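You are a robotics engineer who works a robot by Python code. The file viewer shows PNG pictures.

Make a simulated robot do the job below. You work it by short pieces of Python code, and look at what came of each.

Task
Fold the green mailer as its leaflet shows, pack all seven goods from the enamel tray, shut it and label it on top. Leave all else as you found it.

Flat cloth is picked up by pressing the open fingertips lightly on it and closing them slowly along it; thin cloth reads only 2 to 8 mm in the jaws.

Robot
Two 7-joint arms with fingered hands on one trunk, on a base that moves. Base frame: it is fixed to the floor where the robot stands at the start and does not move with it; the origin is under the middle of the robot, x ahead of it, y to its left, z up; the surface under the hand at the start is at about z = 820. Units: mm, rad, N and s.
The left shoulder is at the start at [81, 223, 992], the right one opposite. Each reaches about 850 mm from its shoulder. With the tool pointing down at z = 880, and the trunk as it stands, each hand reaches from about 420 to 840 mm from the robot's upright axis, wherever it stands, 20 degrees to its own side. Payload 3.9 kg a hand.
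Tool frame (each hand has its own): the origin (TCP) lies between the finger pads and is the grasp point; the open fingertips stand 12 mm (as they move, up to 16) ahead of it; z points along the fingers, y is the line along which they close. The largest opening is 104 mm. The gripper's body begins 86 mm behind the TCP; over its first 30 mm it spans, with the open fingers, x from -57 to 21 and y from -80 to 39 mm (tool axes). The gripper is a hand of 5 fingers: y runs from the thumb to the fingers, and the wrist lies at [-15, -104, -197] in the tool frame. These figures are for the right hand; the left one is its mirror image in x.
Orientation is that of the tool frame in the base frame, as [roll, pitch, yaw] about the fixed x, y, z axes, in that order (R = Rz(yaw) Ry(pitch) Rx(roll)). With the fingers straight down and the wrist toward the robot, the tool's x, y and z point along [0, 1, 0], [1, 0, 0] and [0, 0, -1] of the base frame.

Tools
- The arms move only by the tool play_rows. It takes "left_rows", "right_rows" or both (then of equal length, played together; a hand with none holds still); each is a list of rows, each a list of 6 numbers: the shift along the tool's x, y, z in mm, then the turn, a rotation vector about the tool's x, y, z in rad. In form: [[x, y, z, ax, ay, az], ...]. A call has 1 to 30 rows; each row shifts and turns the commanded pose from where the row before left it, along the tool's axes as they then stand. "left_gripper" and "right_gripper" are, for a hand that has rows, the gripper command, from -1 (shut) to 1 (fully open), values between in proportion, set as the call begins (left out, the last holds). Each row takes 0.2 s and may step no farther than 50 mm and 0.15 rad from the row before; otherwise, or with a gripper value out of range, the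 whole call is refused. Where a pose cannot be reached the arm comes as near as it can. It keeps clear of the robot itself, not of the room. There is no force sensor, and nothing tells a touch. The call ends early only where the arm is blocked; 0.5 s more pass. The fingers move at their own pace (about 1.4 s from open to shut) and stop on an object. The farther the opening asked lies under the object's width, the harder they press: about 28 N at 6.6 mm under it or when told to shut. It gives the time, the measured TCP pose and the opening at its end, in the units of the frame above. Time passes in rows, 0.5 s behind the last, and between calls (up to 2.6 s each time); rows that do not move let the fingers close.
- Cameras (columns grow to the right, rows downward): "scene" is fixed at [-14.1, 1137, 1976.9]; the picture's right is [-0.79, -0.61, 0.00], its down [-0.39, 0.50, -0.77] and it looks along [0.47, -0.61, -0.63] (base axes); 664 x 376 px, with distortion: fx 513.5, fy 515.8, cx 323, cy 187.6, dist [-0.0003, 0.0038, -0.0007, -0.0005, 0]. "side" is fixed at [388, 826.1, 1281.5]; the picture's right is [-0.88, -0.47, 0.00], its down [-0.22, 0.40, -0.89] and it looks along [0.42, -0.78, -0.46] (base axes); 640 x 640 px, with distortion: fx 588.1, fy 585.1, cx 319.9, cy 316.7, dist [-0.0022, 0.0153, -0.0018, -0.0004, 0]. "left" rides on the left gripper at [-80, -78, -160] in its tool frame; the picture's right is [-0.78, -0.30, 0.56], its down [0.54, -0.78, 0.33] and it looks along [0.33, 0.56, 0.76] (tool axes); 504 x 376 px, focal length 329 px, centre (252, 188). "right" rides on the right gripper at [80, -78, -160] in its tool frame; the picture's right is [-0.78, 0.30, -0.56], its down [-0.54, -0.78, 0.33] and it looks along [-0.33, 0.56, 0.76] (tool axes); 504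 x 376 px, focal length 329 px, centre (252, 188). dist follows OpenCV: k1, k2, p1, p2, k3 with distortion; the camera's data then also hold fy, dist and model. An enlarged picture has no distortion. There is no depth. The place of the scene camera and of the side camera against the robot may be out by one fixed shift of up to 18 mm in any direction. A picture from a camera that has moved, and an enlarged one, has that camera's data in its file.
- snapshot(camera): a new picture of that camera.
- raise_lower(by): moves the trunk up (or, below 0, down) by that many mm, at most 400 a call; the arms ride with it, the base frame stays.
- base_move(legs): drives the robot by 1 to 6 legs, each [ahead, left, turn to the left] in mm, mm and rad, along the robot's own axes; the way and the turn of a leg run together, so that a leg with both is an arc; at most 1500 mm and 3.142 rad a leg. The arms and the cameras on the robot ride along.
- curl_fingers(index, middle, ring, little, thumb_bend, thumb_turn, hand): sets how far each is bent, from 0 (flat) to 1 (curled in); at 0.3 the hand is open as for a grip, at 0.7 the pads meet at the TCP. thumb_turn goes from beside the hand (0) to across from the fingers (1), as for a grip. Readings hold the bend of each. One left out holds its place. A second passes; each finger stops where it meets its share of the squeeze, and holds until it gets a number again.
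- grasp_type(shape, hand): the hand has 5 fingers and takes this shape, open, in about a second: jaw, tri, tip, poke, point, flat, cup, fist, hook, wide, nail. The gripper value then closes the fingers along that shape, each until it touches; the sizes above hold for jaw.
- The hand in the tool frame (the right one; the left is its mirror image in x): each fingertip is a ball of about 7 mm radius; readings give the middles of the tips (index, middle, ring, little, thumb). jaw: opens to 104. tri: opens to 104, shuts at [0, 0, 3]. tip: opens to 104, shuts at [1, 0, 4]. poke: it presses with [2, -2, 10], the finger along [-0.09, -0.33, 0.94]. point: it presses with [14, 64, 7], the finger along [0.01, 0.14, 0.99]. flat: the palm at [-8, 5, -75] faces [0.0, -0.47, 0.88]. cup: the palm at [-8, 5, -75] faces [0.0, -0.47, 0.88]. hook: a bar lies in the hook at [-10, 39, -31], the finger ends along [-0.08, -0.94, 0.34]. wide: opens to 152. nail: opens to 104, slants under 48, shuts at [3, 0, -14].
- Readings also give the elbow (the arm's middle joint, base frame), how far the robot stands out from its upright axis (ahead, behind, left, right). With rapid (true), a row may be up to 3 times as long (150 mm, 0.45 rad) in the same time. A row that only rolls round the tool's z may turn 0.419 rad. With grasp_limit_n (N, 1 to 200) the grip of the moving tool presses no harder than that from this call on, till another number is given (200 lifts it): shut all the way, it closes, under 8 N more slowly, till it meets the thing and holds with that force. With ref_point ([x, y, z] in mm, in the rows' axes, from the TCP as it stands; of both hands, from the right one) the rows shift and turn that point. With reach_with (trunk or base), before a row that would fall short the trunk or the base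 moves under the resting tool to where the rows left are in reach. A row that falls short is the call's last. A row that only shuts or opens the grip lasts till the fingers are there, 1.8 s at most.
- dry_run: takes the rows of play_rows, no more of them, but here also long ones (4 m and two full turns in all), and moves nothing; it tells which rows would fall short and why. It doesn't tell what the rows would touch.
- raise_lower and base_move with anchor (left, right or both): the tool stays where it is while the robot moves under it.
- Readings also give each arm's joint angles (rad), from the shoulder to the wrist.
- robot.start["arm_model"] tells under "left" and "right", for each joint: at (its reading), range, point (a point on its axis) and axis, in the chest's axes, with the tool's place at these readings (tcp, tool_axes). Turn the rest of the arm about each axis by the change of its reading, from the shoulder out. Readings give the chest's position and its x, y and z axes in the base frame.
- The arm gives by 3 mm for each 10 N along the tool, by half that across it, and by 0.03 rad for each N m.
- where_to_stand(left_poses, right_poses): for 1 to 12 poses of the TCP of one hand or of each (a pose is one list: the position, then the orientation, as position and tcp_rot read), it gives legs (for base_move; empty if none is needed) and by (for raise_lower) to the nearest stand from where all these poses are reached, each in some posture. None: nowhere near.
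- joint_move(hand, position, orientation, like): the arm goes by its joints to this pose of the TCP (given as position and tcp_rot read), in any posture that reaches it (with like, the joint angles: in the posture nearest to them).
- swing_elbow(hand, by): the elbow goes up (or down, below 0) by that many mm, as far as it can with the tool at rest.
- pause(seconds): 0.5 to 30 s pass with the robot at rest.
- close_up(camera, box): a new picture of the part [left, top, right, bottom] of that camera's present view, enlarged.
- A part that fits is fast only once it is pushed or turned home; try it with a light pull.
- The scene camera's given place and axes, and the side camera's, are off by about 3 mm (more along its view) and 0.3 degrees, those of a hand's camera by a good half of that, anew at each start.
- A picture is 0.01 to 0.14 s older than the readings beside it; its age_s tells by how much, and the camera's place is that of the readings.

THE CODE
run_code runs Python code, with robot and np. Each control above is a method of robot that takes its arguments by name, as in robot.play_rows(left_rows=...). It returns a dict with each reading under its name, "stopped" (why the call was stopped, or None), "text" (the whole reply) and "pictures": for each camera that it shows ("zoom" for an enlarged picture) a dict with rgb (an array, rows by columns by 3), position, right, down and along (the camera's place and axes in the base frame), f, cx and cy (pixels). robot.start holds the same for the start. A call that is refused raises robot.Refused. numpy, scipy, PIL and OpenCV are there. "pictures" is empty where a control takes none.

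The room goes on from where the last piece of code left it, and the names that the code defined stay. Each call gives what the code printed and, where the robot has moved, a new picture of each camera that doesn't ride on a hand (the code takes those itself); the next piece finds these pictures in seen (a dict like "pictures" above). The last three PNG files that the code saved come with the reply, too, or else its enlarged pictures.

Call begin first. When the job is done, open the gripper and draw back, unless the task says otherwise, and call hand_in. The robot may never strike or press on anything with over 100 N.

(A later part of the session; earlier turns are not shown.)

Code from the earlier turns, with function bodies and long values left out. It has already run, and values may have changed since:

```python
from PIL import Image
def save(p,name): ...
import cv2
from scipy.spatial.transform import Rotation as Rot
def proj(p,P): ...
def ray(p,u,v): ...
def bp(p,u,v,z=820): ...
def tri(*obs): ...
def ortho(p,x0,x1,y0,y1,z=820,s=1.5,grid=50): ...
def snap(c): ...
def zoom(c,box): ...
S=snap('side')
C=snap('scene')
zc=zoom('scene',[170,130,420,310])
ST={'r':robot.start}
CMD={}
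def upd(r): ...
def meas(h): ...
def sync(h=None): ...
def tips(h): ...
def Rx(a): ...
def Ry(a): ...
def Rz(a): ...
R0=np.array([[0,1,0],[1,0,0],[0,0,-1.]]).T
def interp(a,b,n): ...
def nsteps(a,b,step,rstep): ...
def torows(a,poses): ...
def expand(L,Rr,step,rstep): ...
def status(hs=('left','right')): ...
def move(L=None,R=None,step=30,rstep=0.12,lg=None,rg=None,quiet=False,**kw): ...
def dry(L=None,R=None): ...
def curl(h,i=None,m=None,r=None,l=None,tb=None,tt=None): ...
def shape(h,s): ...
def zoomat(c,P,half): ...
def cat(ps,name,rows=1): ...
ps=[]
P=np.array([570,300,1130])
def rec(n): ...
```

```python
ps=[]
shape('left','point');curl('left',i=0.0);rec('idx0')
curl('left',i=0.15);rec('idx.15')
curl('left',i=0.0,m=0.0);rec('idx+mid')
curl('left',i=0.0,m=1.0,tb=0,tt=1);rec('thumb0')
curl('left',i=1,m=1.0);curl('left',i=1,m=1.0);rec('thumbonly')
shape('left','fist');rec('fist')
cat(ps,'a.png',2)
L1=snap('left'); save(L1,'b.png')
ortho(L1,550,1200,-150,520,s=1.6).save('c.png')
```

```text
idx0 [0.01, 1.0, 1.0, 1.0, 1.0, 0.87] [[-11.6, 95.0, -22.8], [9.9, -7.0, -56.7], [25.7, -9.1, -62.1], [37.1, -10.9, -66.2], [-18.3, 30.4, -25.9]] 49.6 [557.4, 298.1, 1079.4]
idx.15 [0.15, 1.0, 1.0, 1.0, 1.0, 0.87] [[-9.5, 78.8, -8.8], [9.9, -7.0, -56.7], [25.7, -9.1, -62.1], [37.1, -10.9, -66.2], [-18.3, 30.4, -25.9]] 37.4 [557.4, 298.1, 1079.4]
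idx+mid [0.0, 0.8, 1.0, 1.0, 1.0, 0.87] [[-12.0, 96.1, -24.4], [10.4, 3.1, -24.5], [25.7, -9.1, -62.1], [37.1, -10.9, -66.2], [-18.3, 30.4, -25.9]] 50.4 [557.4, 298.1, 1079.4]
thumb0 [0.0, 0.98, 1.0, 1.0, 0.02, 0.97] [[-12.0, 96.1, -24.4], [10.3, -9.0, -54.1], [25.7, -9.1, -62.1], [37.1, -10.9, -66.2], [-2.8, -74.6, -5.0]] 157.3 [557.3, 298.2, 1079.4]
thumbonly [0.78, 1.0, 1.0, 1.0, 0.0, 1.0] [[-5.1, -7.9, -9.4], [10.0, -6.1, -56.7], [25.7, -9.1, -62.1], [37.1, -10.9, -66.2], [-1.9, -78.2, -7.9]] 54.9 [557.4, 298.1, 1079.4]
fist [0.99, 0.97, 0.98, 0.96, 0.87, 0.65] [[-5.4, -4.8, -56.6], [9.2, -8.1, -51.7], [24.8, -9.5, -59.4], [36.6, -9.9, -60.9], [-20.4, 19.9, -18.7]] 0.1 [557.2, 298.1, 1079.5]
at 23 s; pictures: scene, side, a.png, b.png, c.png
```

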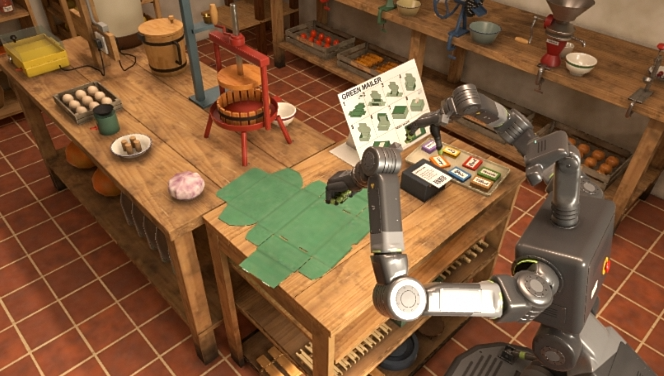

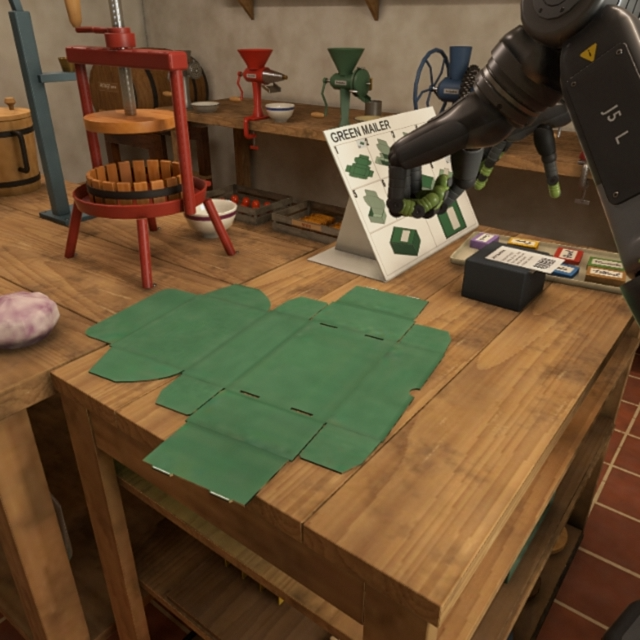

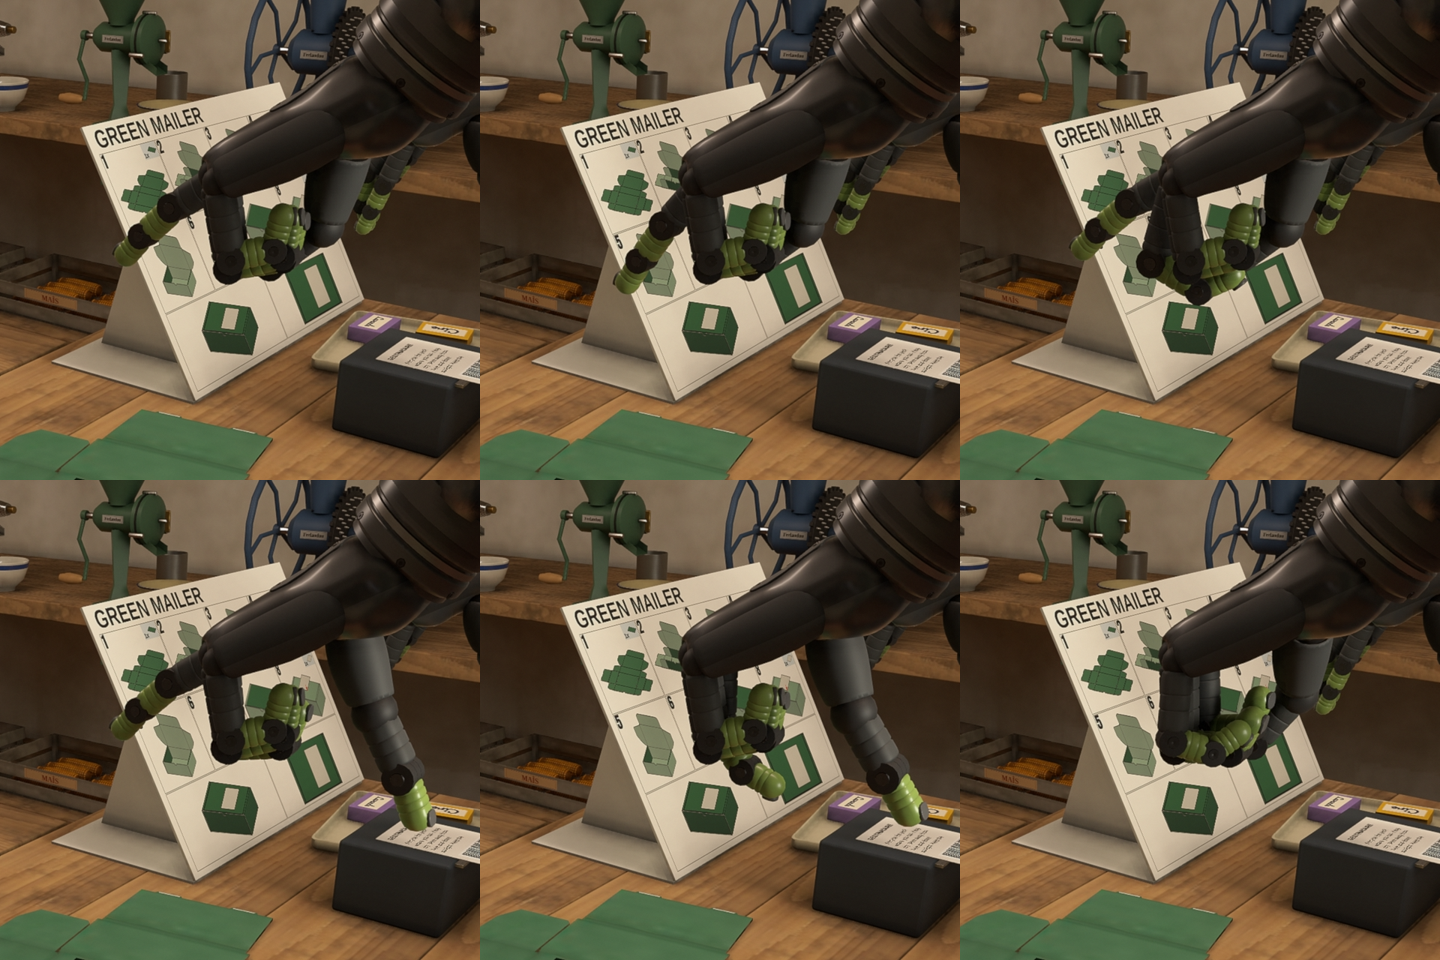

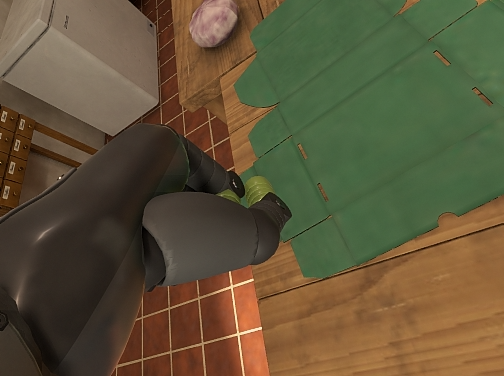

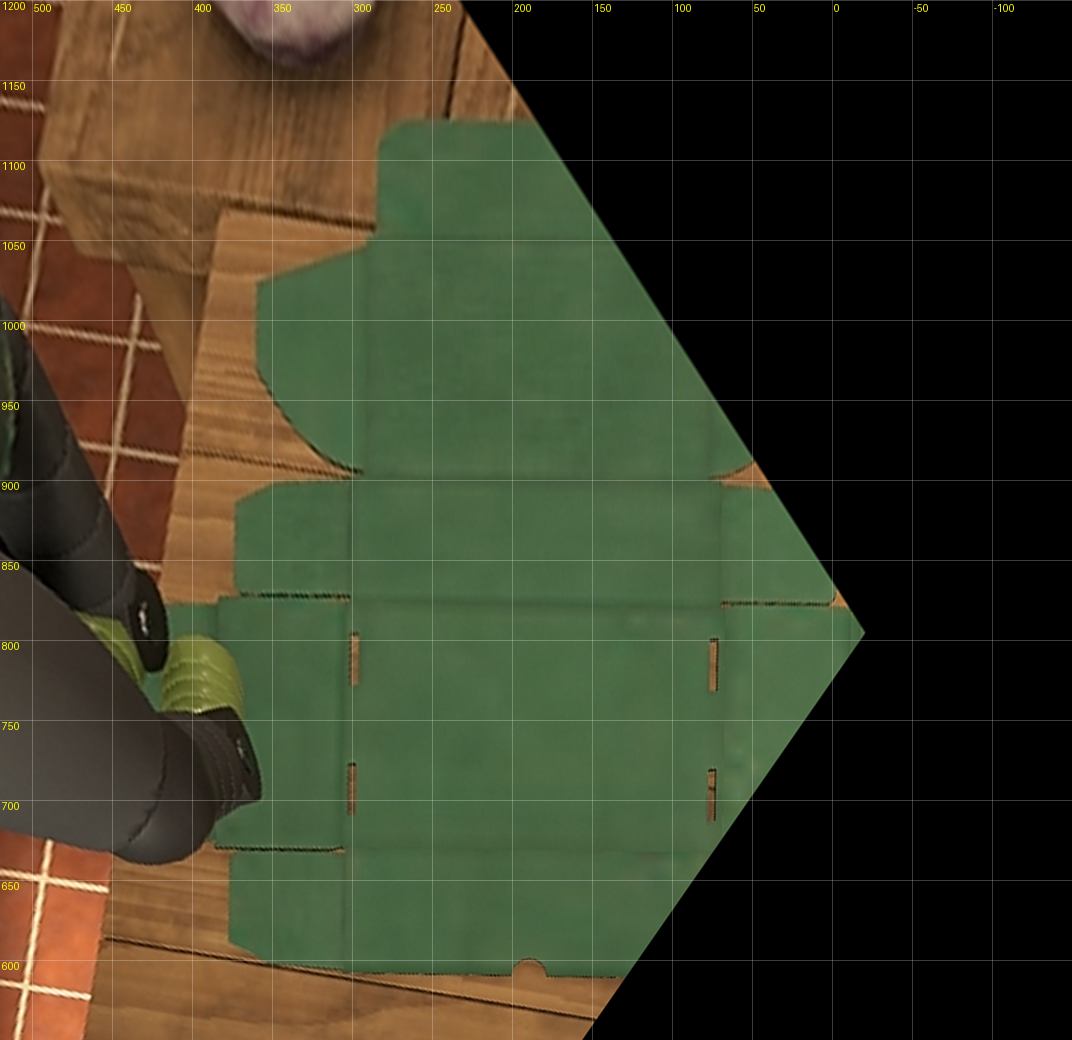

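```python
shape('right','fist')
move(L=[([480,380,1080],R0)],R=[([580,40,1080],Rz(10)@R0)])
R1=snap('right'); save(R1,'b.png')
ortho(R1,550,1200,-150,520,s=1.6).save('c.png')
print(ST['r']['text'])
```

```text
left p [ 482.9  381.3 1080.2] err [2.9 1.3 0.2] rerr [ 0.002 -0.005  0.   ] w 0.1
right p [ 575.2   41.2 1082. ] err [-4.8  1.2  2. ] rerr [ 0.001 -0.    -0.002] w 0.2
t: 26.8
left_position: [482.9, 381.3, 1080.2]
left_tcp_rot: [3.137, -0.002, 1.571]
left_gripper_width: 0.1
left_shape: fist
left_bend: [1.0, 1.0, 1.0, 1.0, 0.86, 0.84]
left_fingertips: [[-4.6, -5.1, -58.0], [10.1, -7.8, -57.3], [24.9, -10.2, -63.2], [37.5, -9.7, -67.0], [-20.9, 17.6, -19.0]]
left_joint angles: [2.11, 1.148, -0.946, 1.716, 1.459, -1.881, 0.501]
left_elbow: [219.0, 513.1, 1047.0]
right_position: [575.2, 41.2, 1082.0]
right_tcp_rot: [3.141, -0.001, 1.743]
right_gripper_width: 0.2
right_shape: fist
right_bend: [1.0, 1.0, 1.0, 1.0, 0.85, 0.85]
right_fingertips: [[4.9, -5.4, -57.3], [-10.7, -7.3, -58.0], [-25.0, -9.8, -63.1], [-36.8, -10.2, -67.1], [19.9, 17.5, -19.2]]
right_joint angles: [2.276, 0.126, -1.281, 1.241, -1.784, 1.663, -2.21]
right_elbow: [368.7, -245.3, 1143.8]
left joints allow a turn about the tool's z of: [1.571, -1.745]
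right joints allow a turn about the tool's z of: [1.047, -0.698]
trunk travel left (down, up): [-125.0, 266.0]
robot x, y, heading: [-1.0, -0.5, 0.002]
stands out: [620.0, 439.0, 591.0, 317.0]
chest position: [43.8, 1.5, 1003.5]
chest axes: [[0.9686, -0.0004, -0.2486], [-0.0001, 1.0, -0.0019], [0.2486, 0.0019, 0.9686]]
at 27 s; pictures: scene, side, b.png, c.png
```

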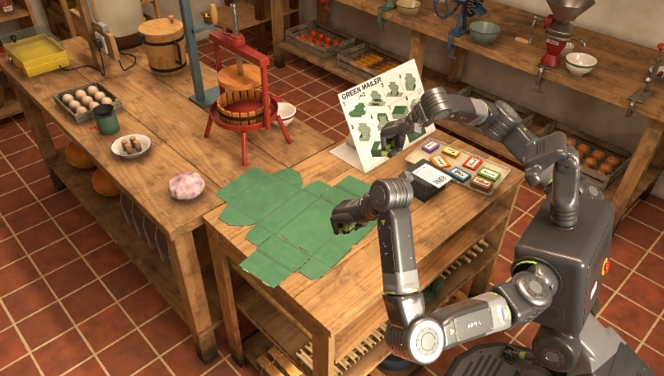

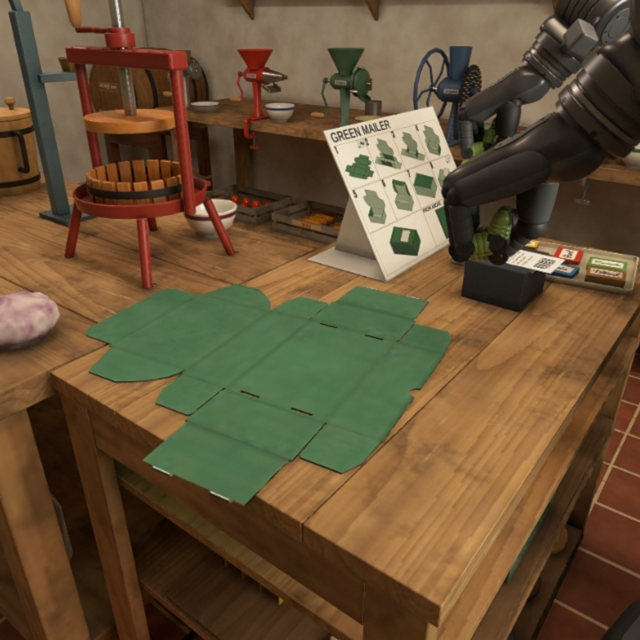

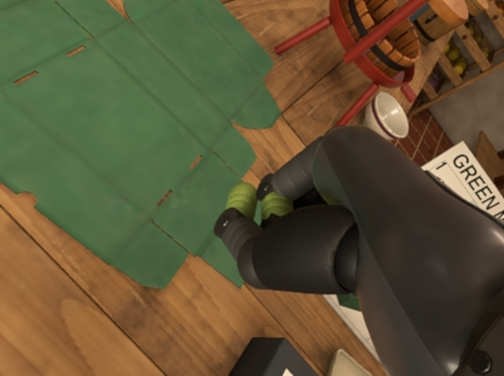

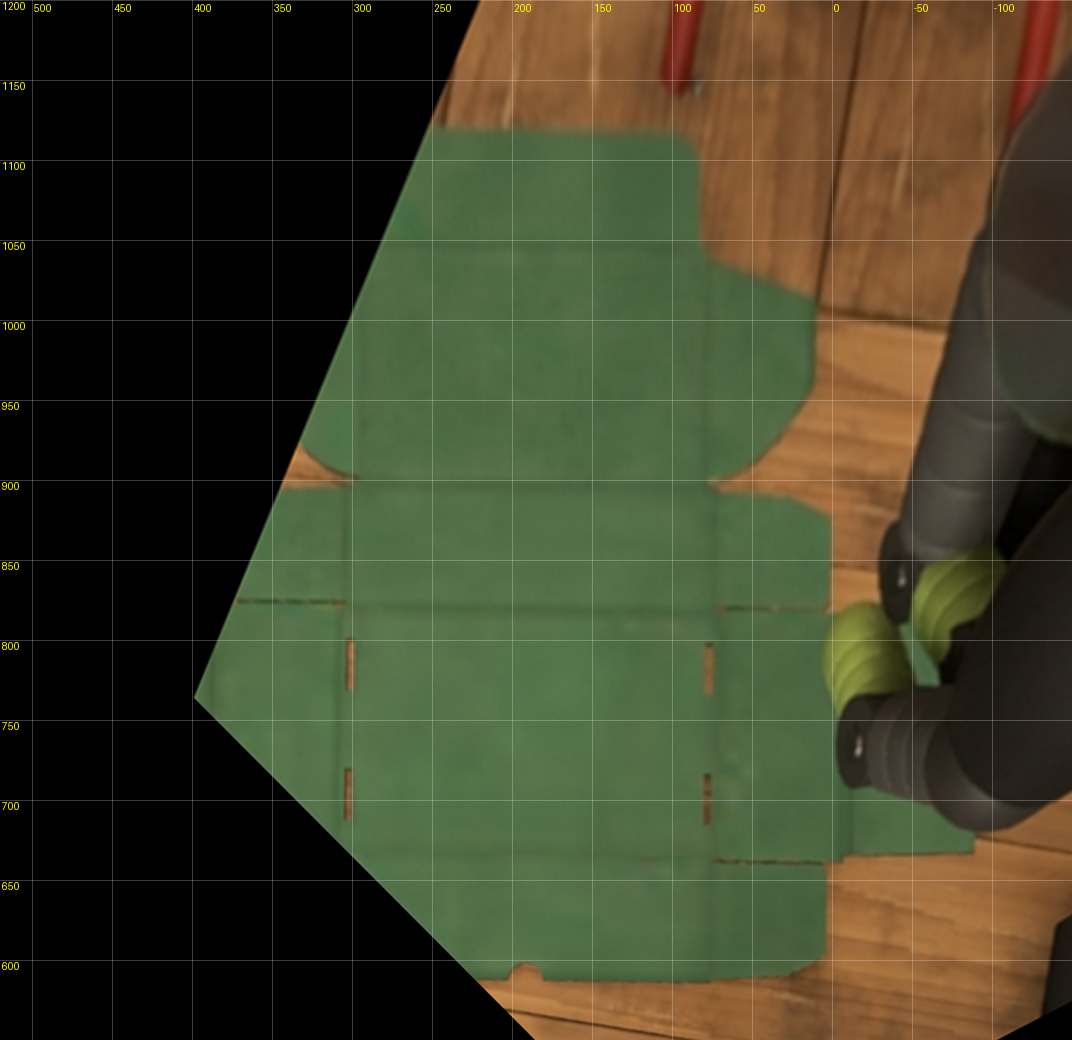

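```python
VIEWS=[]
def grab(h):
    p=snap(h); VIEWS.append((h,p)); return p
VIEWS.append(('left',L1));VIEWS.append(('right',R1))
r=upd(robot.raise_lower(by=120)); sync(); print(r['stopped'],r['chest position'],r['chest axes'])
ps=[]
for (pl,Rl),(pr,Rr) in [(([560,330,1000],Rz(25)@R0),([560,-30,1020],Rz(-25)@R0)),
                        (([640,330,1000],Rz(-25)@R0),([620,0,1020],Rz(30)@R0)),
                        (([560,300,1000],Ry(20)@R0),([560,20,1020],Ry(20)@R0)),
                        (([520,330,1060],Rx(-20)@R0),([520,0,1060],Rx(20)@R0))]:
    d=dry(L=[(pl,Rl)],R=[(pr,Rr)])
    if 'every row is in reach' not in d['text']: continue
    move(L=[(pl,Rl)],R=[(pr,Rr)])
    ps+=[grab('left'),grab('right')]
cat(ps,'a.png',3)
```

```text
None [-3.9, 1.9, 1129.1] [[0.9967, -0.0001, -0.081], [0.0, 1.0, -0.002], [0.081, 0.002, 0.9967]]
every row is in reach
left fingertips at the last pose, as now bent (base frame): [[555.0, 323.0, 1059.0], [547.0, 336.0, 1059.0], [537.0, 348.0, 1064.0], [532.0, 359.0, 1068.0], [582.0, 319.0, 1020.0]]
right fingertips at the last pose, as now bent (base frame): [[557.0, -23.0, 1080.0], [549.0, -36.0, 1080.0], [540.0, -48.0, 1085.0], [535.0, -59.0, 1089.0], [584.0, -19.0, 1041.0]]
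left p [ 557.4  329.1 1001. ] err [-2.6 -0.9  1. ] rerr [ 0.003  0.006 -0.001] w 0.1
right p [ 558.9  -30.4 1022.5] err [-1.1 -0.4  2.5] rerr [ 0.003 -0.003  0.006] w 0.2
every row is in reach
left fingertips at the last pose, as now bent (base frame): [[630.0, 327.0, 1059.0], [635.0, 341.0, 1059.0], [639.0, 356.0, 1064.0], [644.0, 367.0, 1068.0], [645.0, 304.0, 1020.0]]
right fingertips at the last pose, as now bent (base frame): [[612.0, 2.0, 1081.0], [618.0, -12.0, 1081.0], [623.0, -26.0, 1086.0], [629.0, -37.0, 1090.0], [625.0, 27.0, 1042.0]]
left p [ 638.3  329.1 1001.1] err [-1.7 -0.9  1.1] rerr [-0.001  0.002  0.001] w 0.1
right p [ 619.9    1.1 1023.7] err [-0.1  1.1  3.7] rerr [ 0.001 -0.005 -0.001] w 0.2
every row is in reach
left fingertips at the last pose, as now bent (base frame): [[572.0, 295.0, 1057.0], [570.0, 310.0, 1058.0], [569.0, 325.0, 1064.0], [571.0, 336.0, 1068.0], [580.0, 280.0, 1013.0]]
right fingertips at the last pose, as now bent (base frame): [[574.0, 25.0, 1079.0], [573.0, 10.0, 1080.0], [571.0, -5.0, 1085.0], [573.0, -17.0, 1089.0], [583.0, 40.0, 1034.0]]
left p [ 555.7  300.3 1001. ] err [-4.3  0.3  1. ] rerr [0.003 0.004 0.003] w 0.1
right p [ 559.3   22.2 1023.8] err [-0.7  2.2  3.8] rerr [ 0.005 -0.001 -0.005] w 0.2
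every row is in reach
left fingertips at the last pose, as now bent (base frame): [[512.0, 345.0, 1117.0], [510.0, 359.0, 1112.0], [507.0, 375.0, 1112.0], [507.0, 387.0, 1112.0], [535.0, 317.0, 1086.0]]
right fingertips at the last pose, as now bent (base frame): [[514.0, -15.0, 1119.0], [512.0, -29.0, 1114.0], [509.0, -45.0, 1113.0], [509.0, -58.0, 1113.0], [537.0, 12.0, 1087.0]]
left p [ 514.9  329.9 1061.1] err [-5.1 -0.1  1.1] rerr [ 0.005  0.001 -0.006] w 0.1
right p [ 5.1950e+02 -6.0000e-01  1.0624e+03] err [-0.5 -0.6  2.4] rerr [ 0.007 -0.004  0.001] w 0.2
at 37 s; pictures: scene, side, a.png
```

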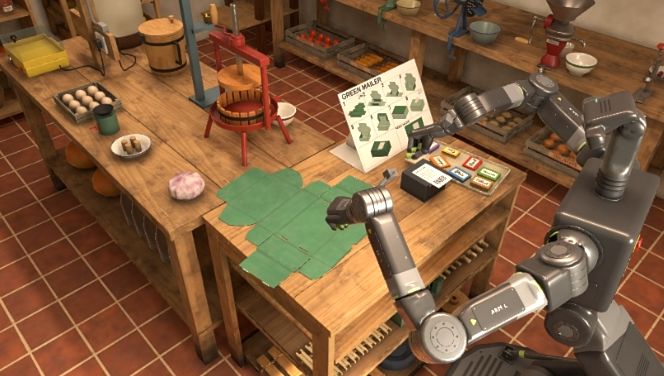

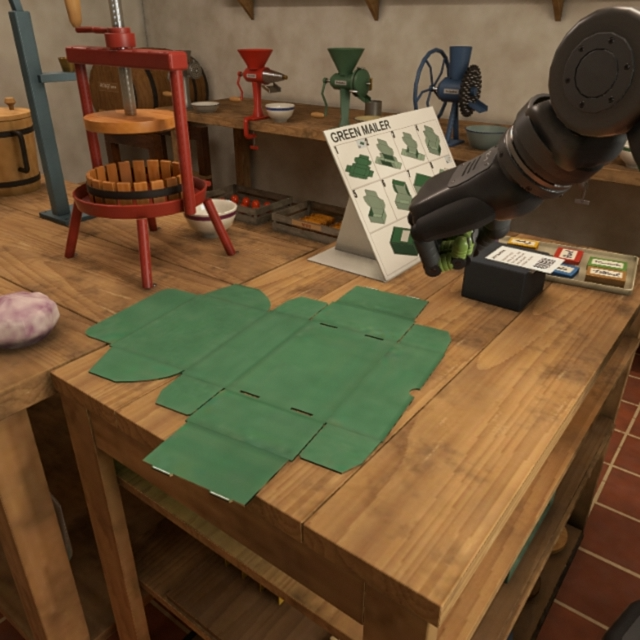

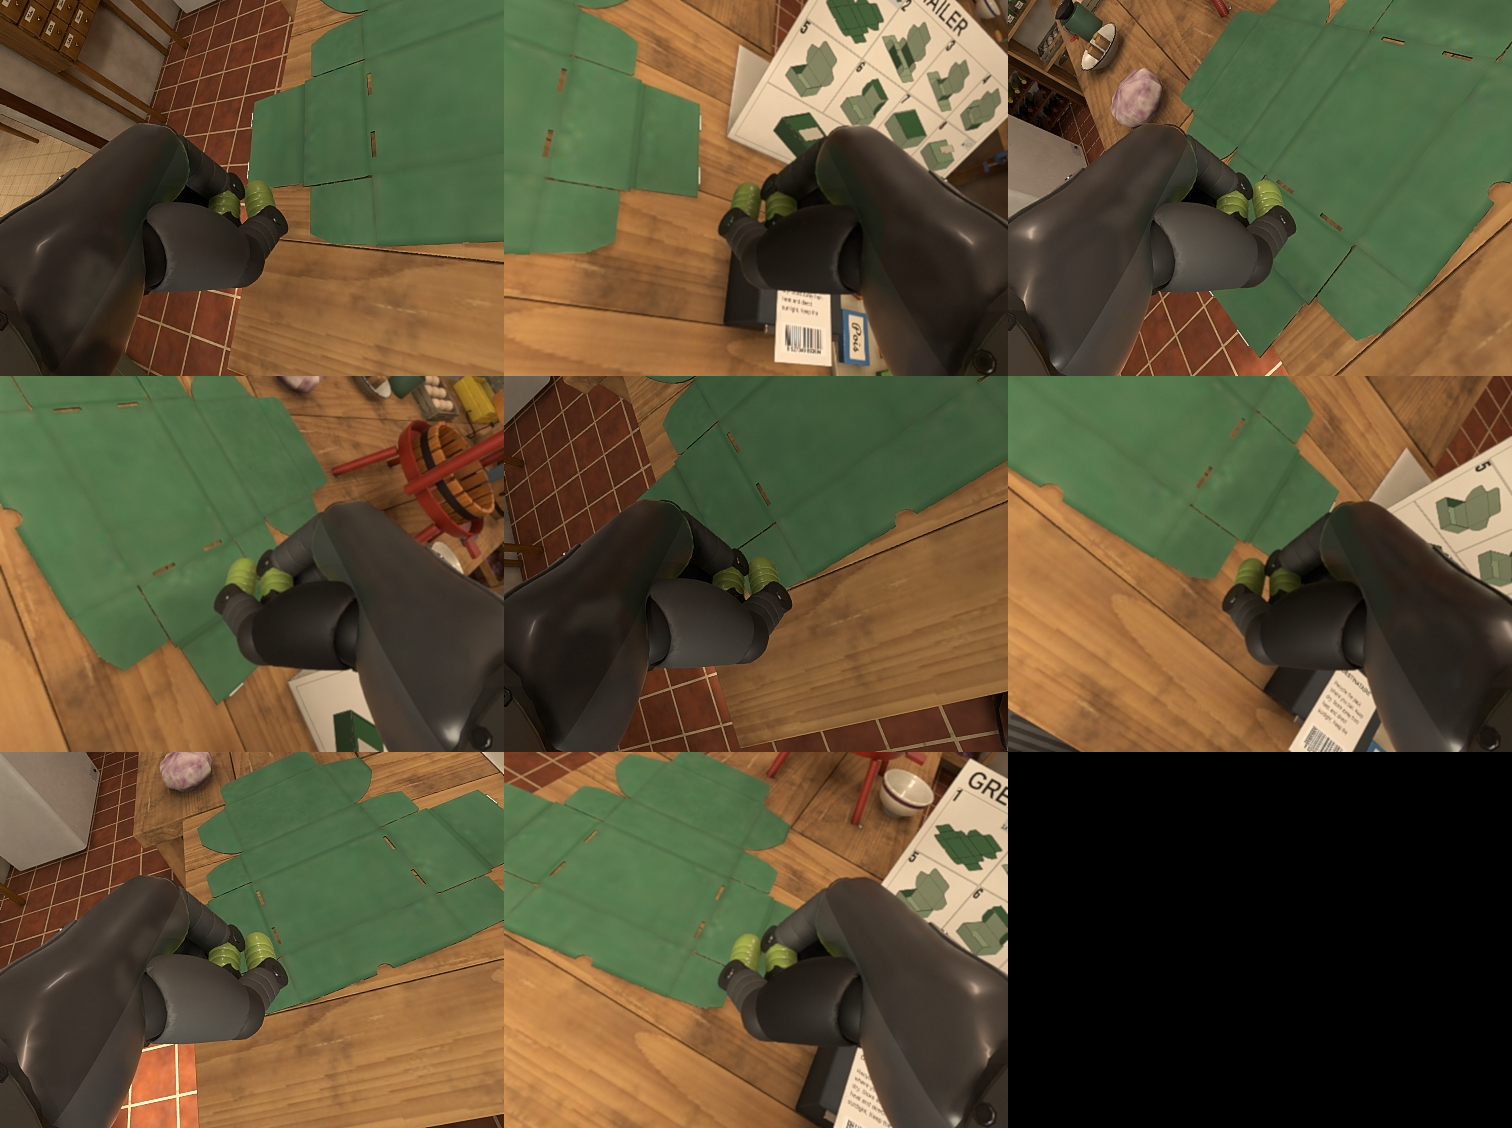

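```python
from scipy.optimize import least_squares
move(L=[([420,400,1100],R0)],R=[([480,-150,1100],R0)])
FV=[('side',zoom('side',[75,230,465,620])),('side',zoom('side',[135,385,325,515])),('side',zoom('side',[295,275,465,385])),('side',zoom('side',[75,270,285,410])),('scene',zoom('scene',[190,150,400,300]))]
ALL=VIEWS+FV
def patch(p,x,y,half,z=822,s=3):
    a=np.array(ortho(p,x-half,x+half,y-half,y+half,z=z,s=s,grid=0)).astype(np.float32)
    return a
def gr(a): 
    g=(a[...,1]-a[...,0])/(a[...,1]+a[...,0]+10); return np.clip(g,-0.12,0.12).astype(np.float32)
ref=ALL[-1][1]
pts=[(812,294),(780,294),(729,296),(698,296),(809,68),(777,68),(726,70),(695,70),(603,186),(615,372),(676,378),(684,464),(828,462),(835,375),(892,369),(910,292),(1032,356),(1058,285),(1128,275),(1126,82),(1052,74),(1027,2),(908,70),(890,-8),(829,-10),(821,-99),(677,-97),(672,-10),(612,-4)]
obs=[]
for j,(x,y) in enumerate(pts):
    T=gr(patch(ref,x,y,11))
    for i,(h,p) in enumerate(ALL):
        o={'left':(-7,3),'right':(-10,6),'side':(-11,-10),'scene':(0,0)}[h]
        a=patch(p,x+o[0],y+o[1],19)
        if (a.sum(2)<5).mean()>0.02: continue
        m=cv2.matchTemplate(gr(a),T,cv2.TM_CCOEFF_NORMED); _,mx,_,(u,v)=cv2.minMaxLoc(m)
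        if mx<0.8 or not(0<u<m.shape[1]-1 and 0<v<m.shape[0]-1): continue
        X=[x+o[0]-(v-24)/3,y+o[1]-(u-24)/3,822]
        obs.append((i,j,proj(p,X)[0]))
print(len(obs),[sum(o[0]==i for o in obs) for i in range(len(ALL))])
names=['left','right','side','scene']
def corr(p,c):
    Rc=np.array([p['right'],p['down'],p['along']],float).T
    q=dict(p); q['position']=np.array(p['position'])+Rc@c[:3]; Rn=Rc@Rot.from_rotvec(c[3:]).as_matrix()
    q['right'],q['down'],q['along']=Rn.T; return q
def res(v):
    cs=v[:24].reshape(4,6); z=v[24]; P=v[25:].reshape(-1,2); out=[]
    Q=[corr(p,cs[names.index(h)]) for h,p in ALL]
    for i,j,uv in obs:
        out+=list((bp(Q[i],*uv,z=z)[:2]-P[j])/0.7)
    sg=np.array([[1.5]*3+[.003]*3]*2+[[12]*3+[.005]*3]*2)
    return np.r_[out,(cs/sg).ravel(),(P-np.array(pts)).ravel()/100]
sol=least_squares(res,np.r_[np.zeros(24),822,np.array(pts,float).ravel()],loss='soft_l1',x_scale='jac')
CAL=dict(zip(names,sol.x[:24].reshape(4,6)));np.set_printoptions(suppress=True,linewidth=160)
print({k:v.round(4) for k,v in CAL.items()},sol.x[24]);rr=res(sol.x)[:2*len(obs)]*0.7;print('rms',np.sqrt((rr**2).mean()),np.median(abs(rr)))
PB=sol.x[25:].reshape(-1,2);print(PB.round(1).tolist())
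```

```text
left p [ 416.2  401.5 1101.5] err [-3.8  1.5  1.5] rerr [ 0.001  0.006 -0.001] w 0.1
right p [ 482.1 -149.5 1100. ] err [2.1 0.5 0. ] rerr [0.006 0.001 0.   ] w 0.2
217 [17, 17, 9, 9, 16, 16, 9, 9, 20, 20, 23, 8, 5, 10, 29]
{'left': array([ 2.5882,  3.2002, -0.3065,  0.0007, -0.0002, -0.0017]), 'right': array([-0.2188,  2.054 ,  0.3731,  0.0016,  0.0032,  0.0008]), 'side': array([-4.1688,  6.7633,  8.3771,  0.0009, -0.0035, -0.0003]), 'scene': array([ 2.4158,  4.5556,  7.5767, -0.0015,  0.0021,  0.0013])} 821.2716737484884
rms 0.7860537948366138 0.29684855863998627
[[802.0, 296.4], [770.1, 296.2], [720.2, 298.5], [688.6, 298.3], [798.7, 72.2], [765.9, 72.1], [716.4, 74.2], [684.5, 74.3], [592.6, 192.0], [607.1, 373.7], [667.3, 379.6], [675.6, 464.4], [818.5, 462.3], [824.6, 376.3], [881.3, 370.3], [898.8, 293.1], [1019.7, 357.0], [1045.3, 286.9], [1114.9, 277.3], [1112.5, 85.7], [1038.9, 77.5], [1013.9, 6.7], [896.4, 74.0], [878.3, -3.2], [817.8, -5.3], [809.6, -93.5], [666.7, -91.4], [662.0, -5.1], [602.7, 1.0]]
at 39 s; pictures: scene, side, 080_zoom.png, 081_zoom.png, 082_zoom.png
```

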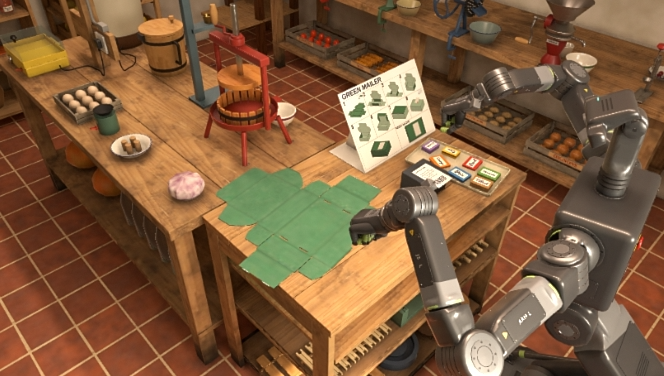

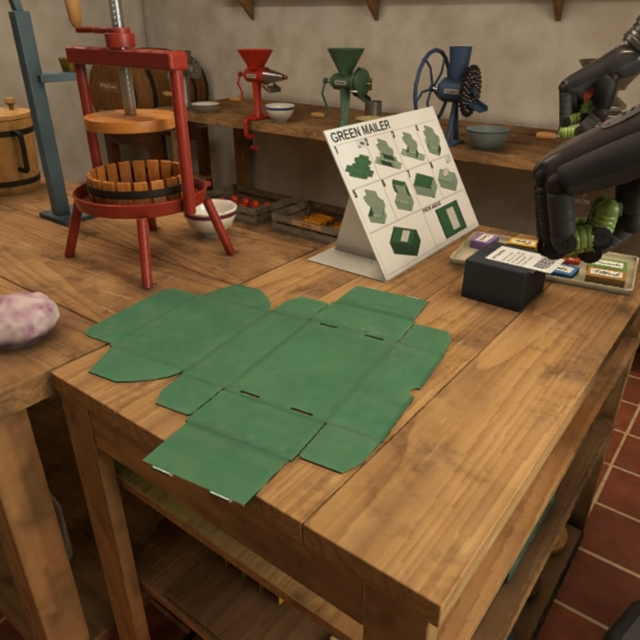

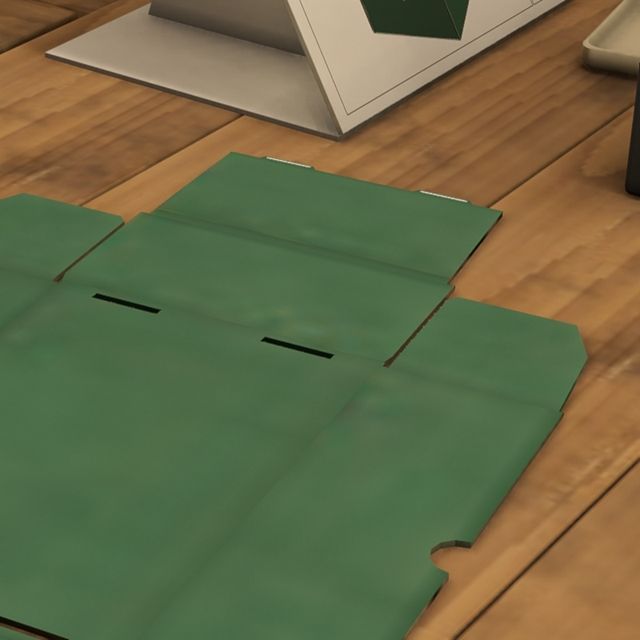

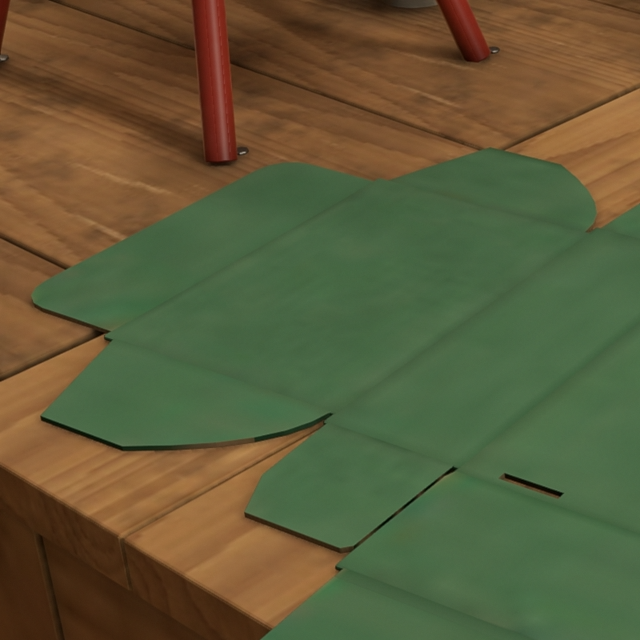

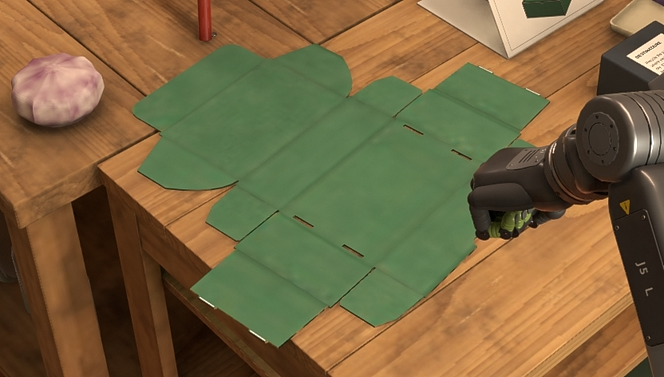

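```python
def snap(c): return corr(robot.snapshot(camera=c)['pictures'][c],CAL[c])
def zoom(c,box): return corr(robot.close_up(camera=c,box=[int(round(b)) for b in box])['pictures']['zoom'],CAL[c])
S=corr(S,CAL['side']);C=corr(C,CAL['scene'])
BOX={'o':np.array([743.3,185.3,820.]),'a':-1.05}
def B(x,y,z=0): return BOX['o']+Rz(BOX['a'])@np.array([x,y,z],float)
def toB(P): return (np.array(P)-BOX['o'])@Rz(BOX['a'])
def inB(p):
    q=dict(p);q['position']=toB(p['position'])
    for k in('right','down','along'):q[k]=np.array(p[k])@Rz(BOX['a'])
    return q
Q=[corr(p,CAL[h]) for h,p in ALL]
ortho(inB(Q[10]),-170,390,-300,300,z=1.3,s=2.2,grid=20).save('a.png')
ortho(inB(Q[2]),-170,170,0,300,z=1.3,s=4,grid=10).save('b.png')
sc=snap('scene');ortho(inB(zoom('scene',[190,140,540,350])),-450,400,-750,400,z=0,s=1.1,grid=50).save('c.png')
```

```text
at 39 s; pictures: a.png, b.png, c.png
```

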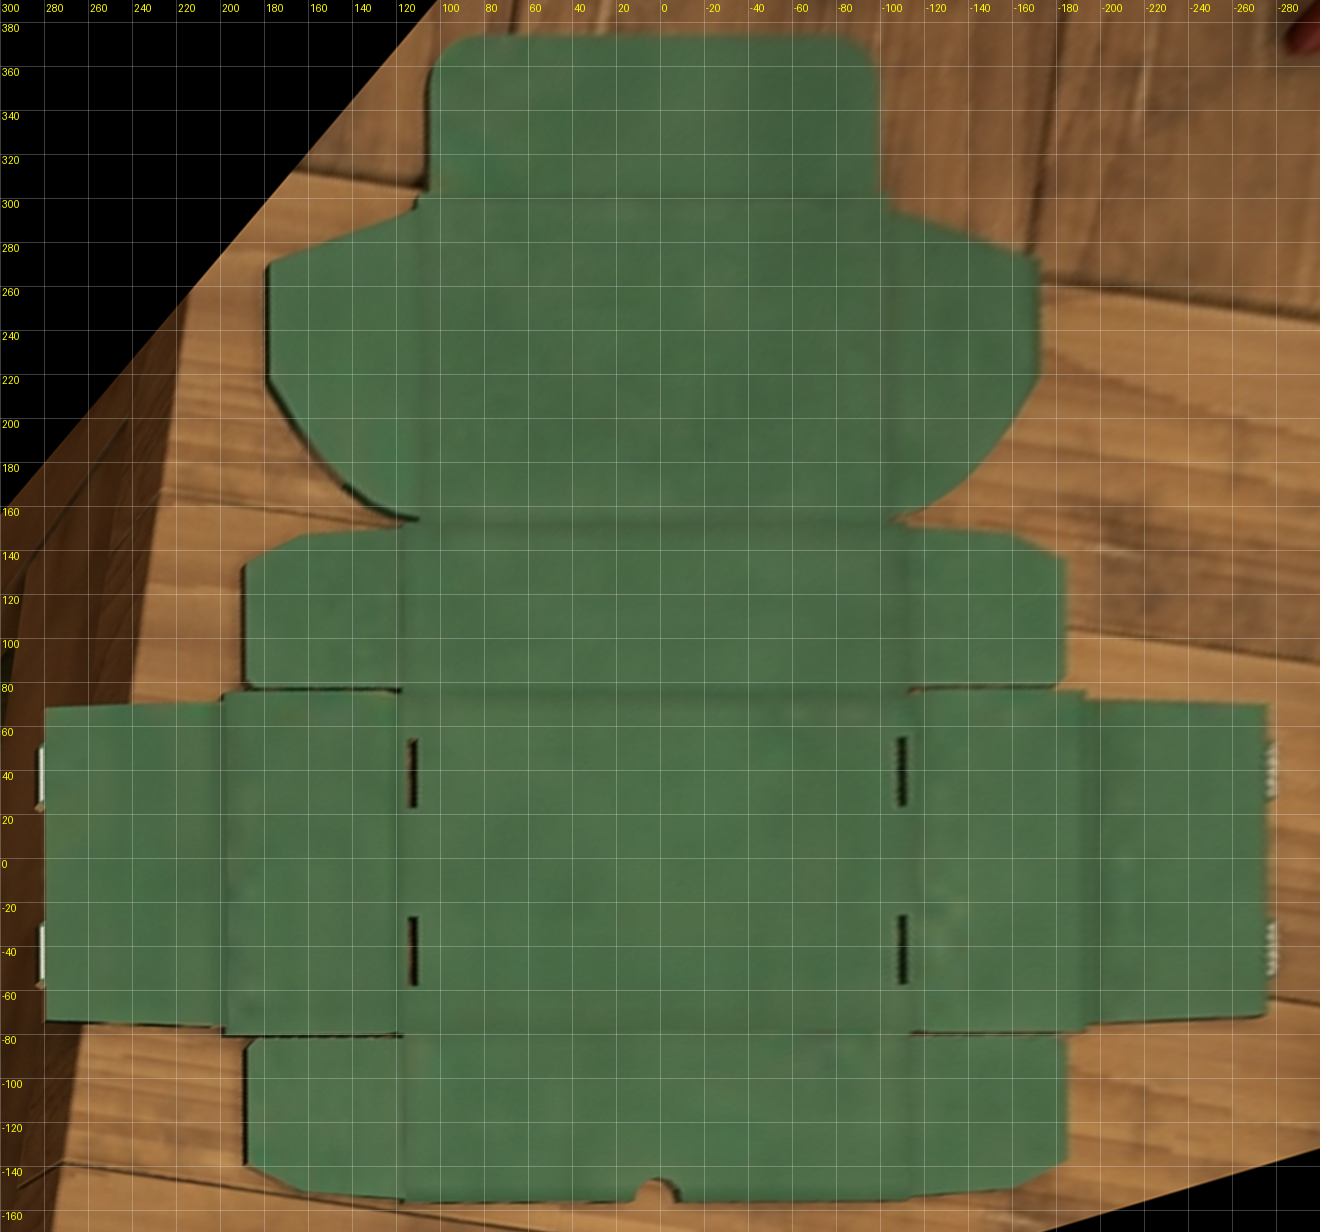

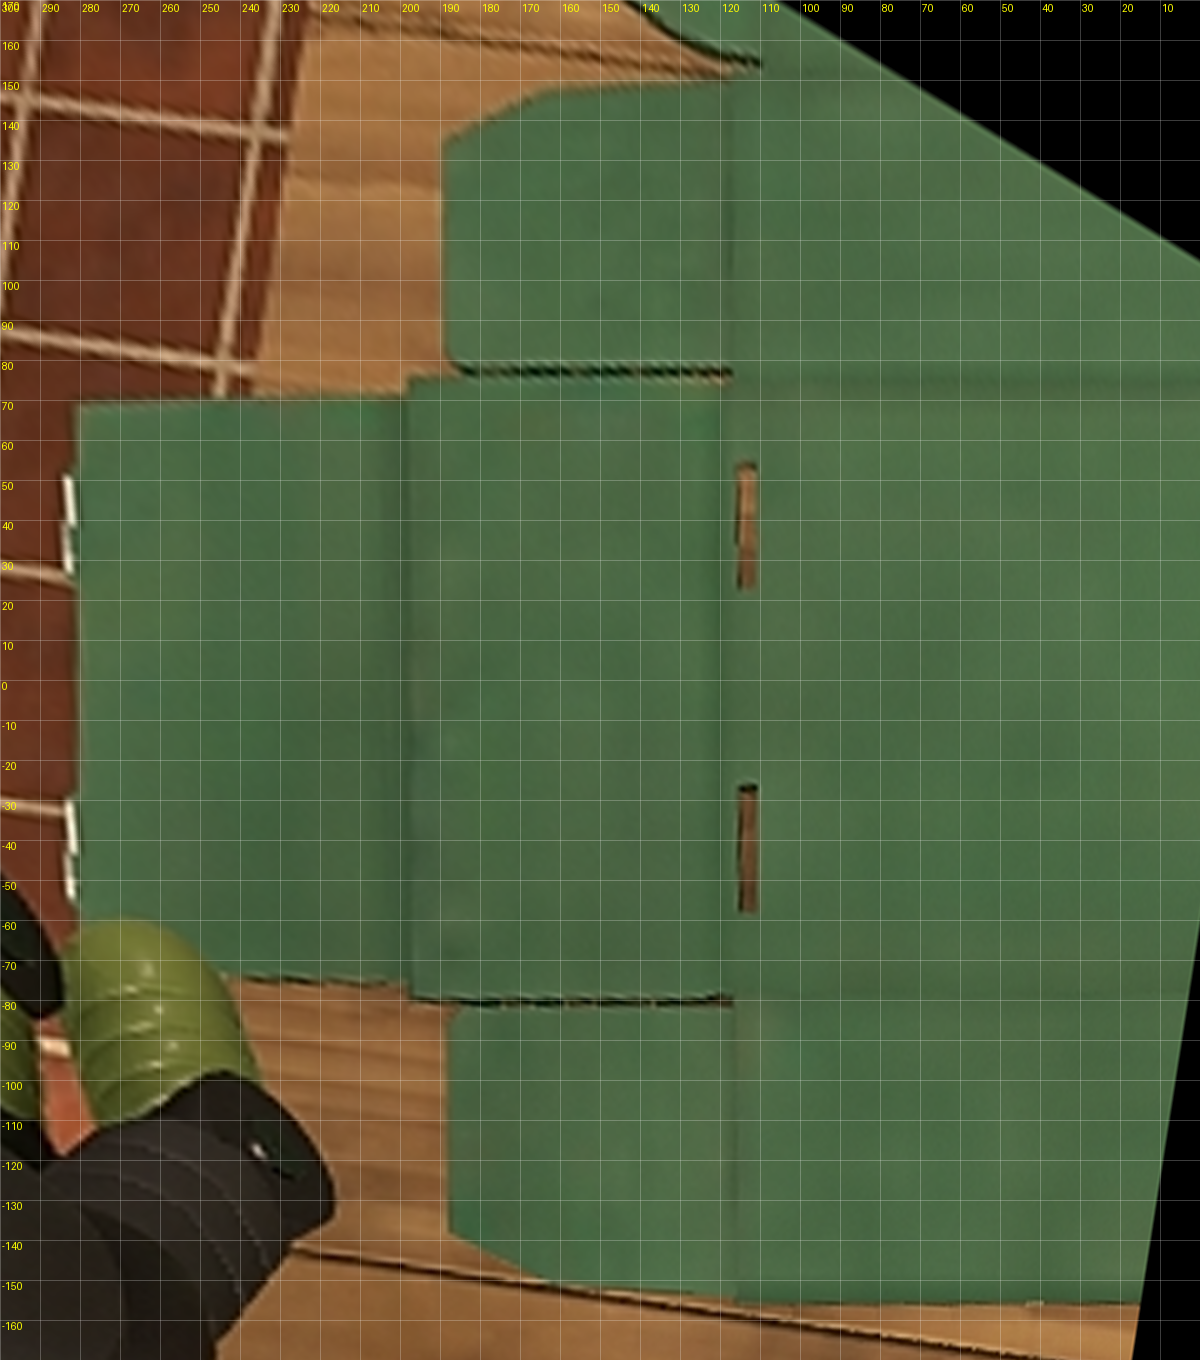

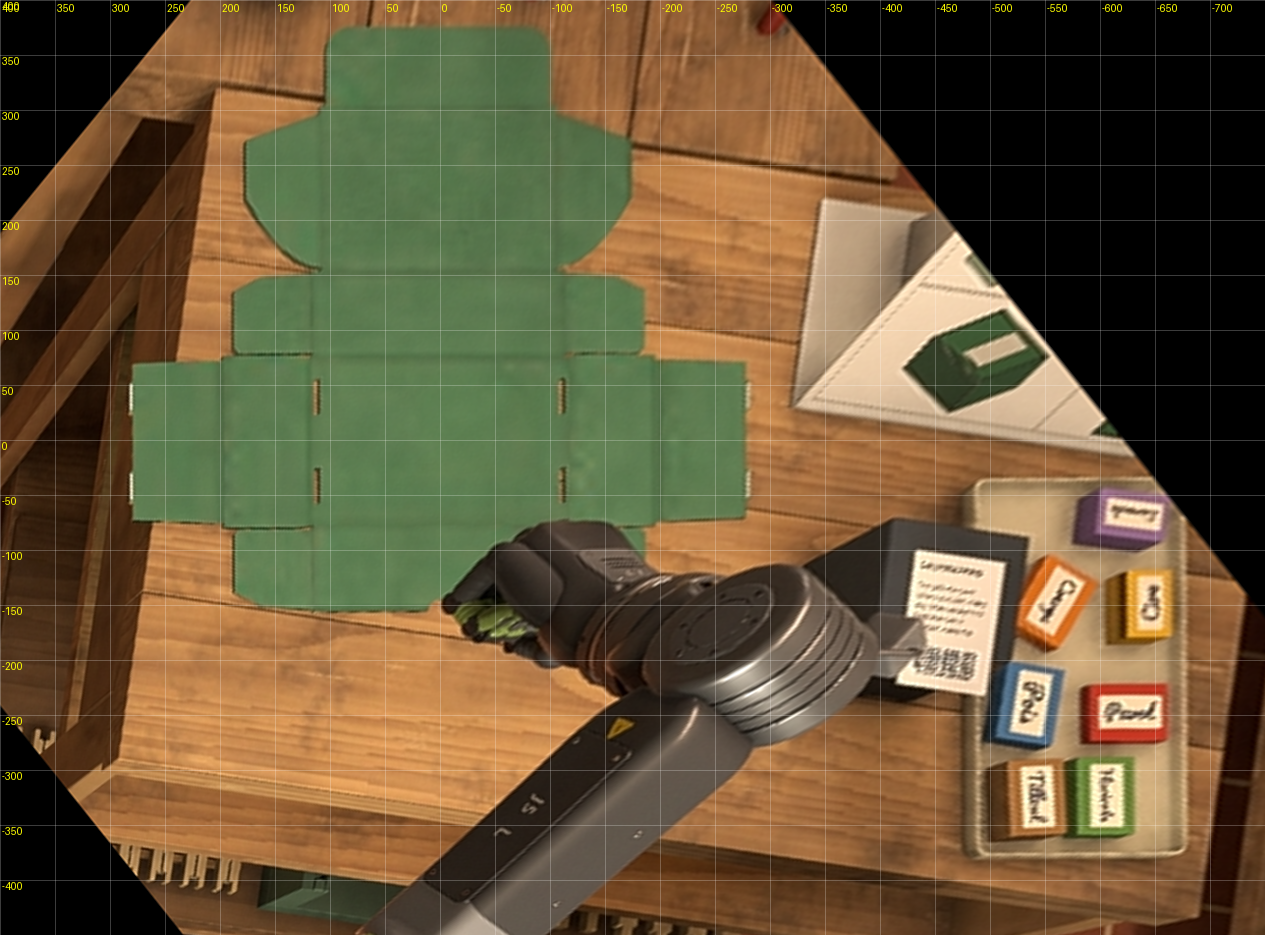

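```python
BOX['o']=B(-2,2,0)
TC=np.array([459.7,480.6,820.]);TA=-9.1
def T(x,y,z=0): return TC+Rz(TA)@np.array([x,y,z],float)
def toT(P): return (np.array(P)-TC)@Rz(TA)
def planeview(p,o,ex,ey,x0,x1,y0,y1,s=2.5,grid=20):
    # picture up = ex, picture left = ey
    Rm=np.array([ex,ey,np.cross(ex,ey)]).T
    q=dict(p);q['position']=(np.array(p['position'])-o)@Rm
    for k in('right','down','along'):q[k]=np.array(p[k])@Rm
    return ortho(q,x0,x1,y0,y1,z=0,s=s,grid=grid)
P=np.array([620,300,1000.]); d=S['position']-(P+[0,0,50]); d/=np.linalg.norm(d)
ez=np.array([0,0,-1.]);ez-=d*(ez@d);ez/=np.linalg.norm(ez); Rv=np.array([d,np.cross(ez,d),ez]).T
dry(L=[(P,Rv)]); move(L=[(P,Rv)])
ims=[]
def prof(xo=0):
    p,R=meas('left'); z=zoomat('side',p+R@[0,0,-70],170)
    im=planeview(z,p+R[:,0]*xo,-R[:,2],R[:,1],-30,230,-160,120,s=2.4); ims.append(im); print(ST['r']['left_bend'],ST['r']['left_fingertips'])
shape('left','point');curl('left',i=0);curl('left',i=0);prof(10)
shape('left','jaw');move(L=[(None,None)],lg=1,quiet=True);prof(10)
move(L=[(None,None)],lg=-1,quiet=True);prof(10)
shape('left','tip');move(L=[(None,None)],lg=-0.5,quiet=True);prof(10)
cat(ims,'a.png',2)
```

```text
every row is in reach
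left fingertips at the last pose, as now bent (base frame): [[622.0, 274.0, 1053.0], [615.0, 286.0, 1059.0], [607.0, 296.0, 1069.0], [604.0, 305.0, 1077.0], [643.0, 283.0, 1011.0]]
left p [ 616.7  300.5 1002. ] err [-3.3  0.5  2. ] rerr [ 0.     0.007 -0.007] w 0.1
[0.0, 1.0, 0.99, 0.98, 0.99, 0.87] [[-12.1, 97.4, -24.3], [9.3, -6.9, -57.6], [24.9, -9.8, -60.8], [36.8, -10.2, -65.1], [-17.2, 30.6, -27.2]]
[0.31, 0.3, 0.3, 0.33, 0.34, 0.97] [[-6.0, 57.3, 2.9], [10.8, 59.0, 4.7], [27.1, 60.2, 0.6], [41.9, 54.4, -17.9], [-0.2, -59.5, 1.7]]
[0.7, 0.71, 0.71, 0.71, 0.7, 1.0] [[-6.0, 3.9, 3.7], [11.2, 3.1, 3.2], [26.5, 4.1, 0.6], [42.8, 6.6, -11.2], [1.6, -4.1, 2.4]]
[0.59, 0.93, 0.95, 0.96, 0.61, 1.0] [[0.0, 19.5, 3.9], [8.2, -3.5, -47.3], [25.1, -7.2, -54.6], [36.0, -8.1, -61.4], [0.1, -20.9, 2.4]]
at 53 s; pictures: scene, side, a.png
```

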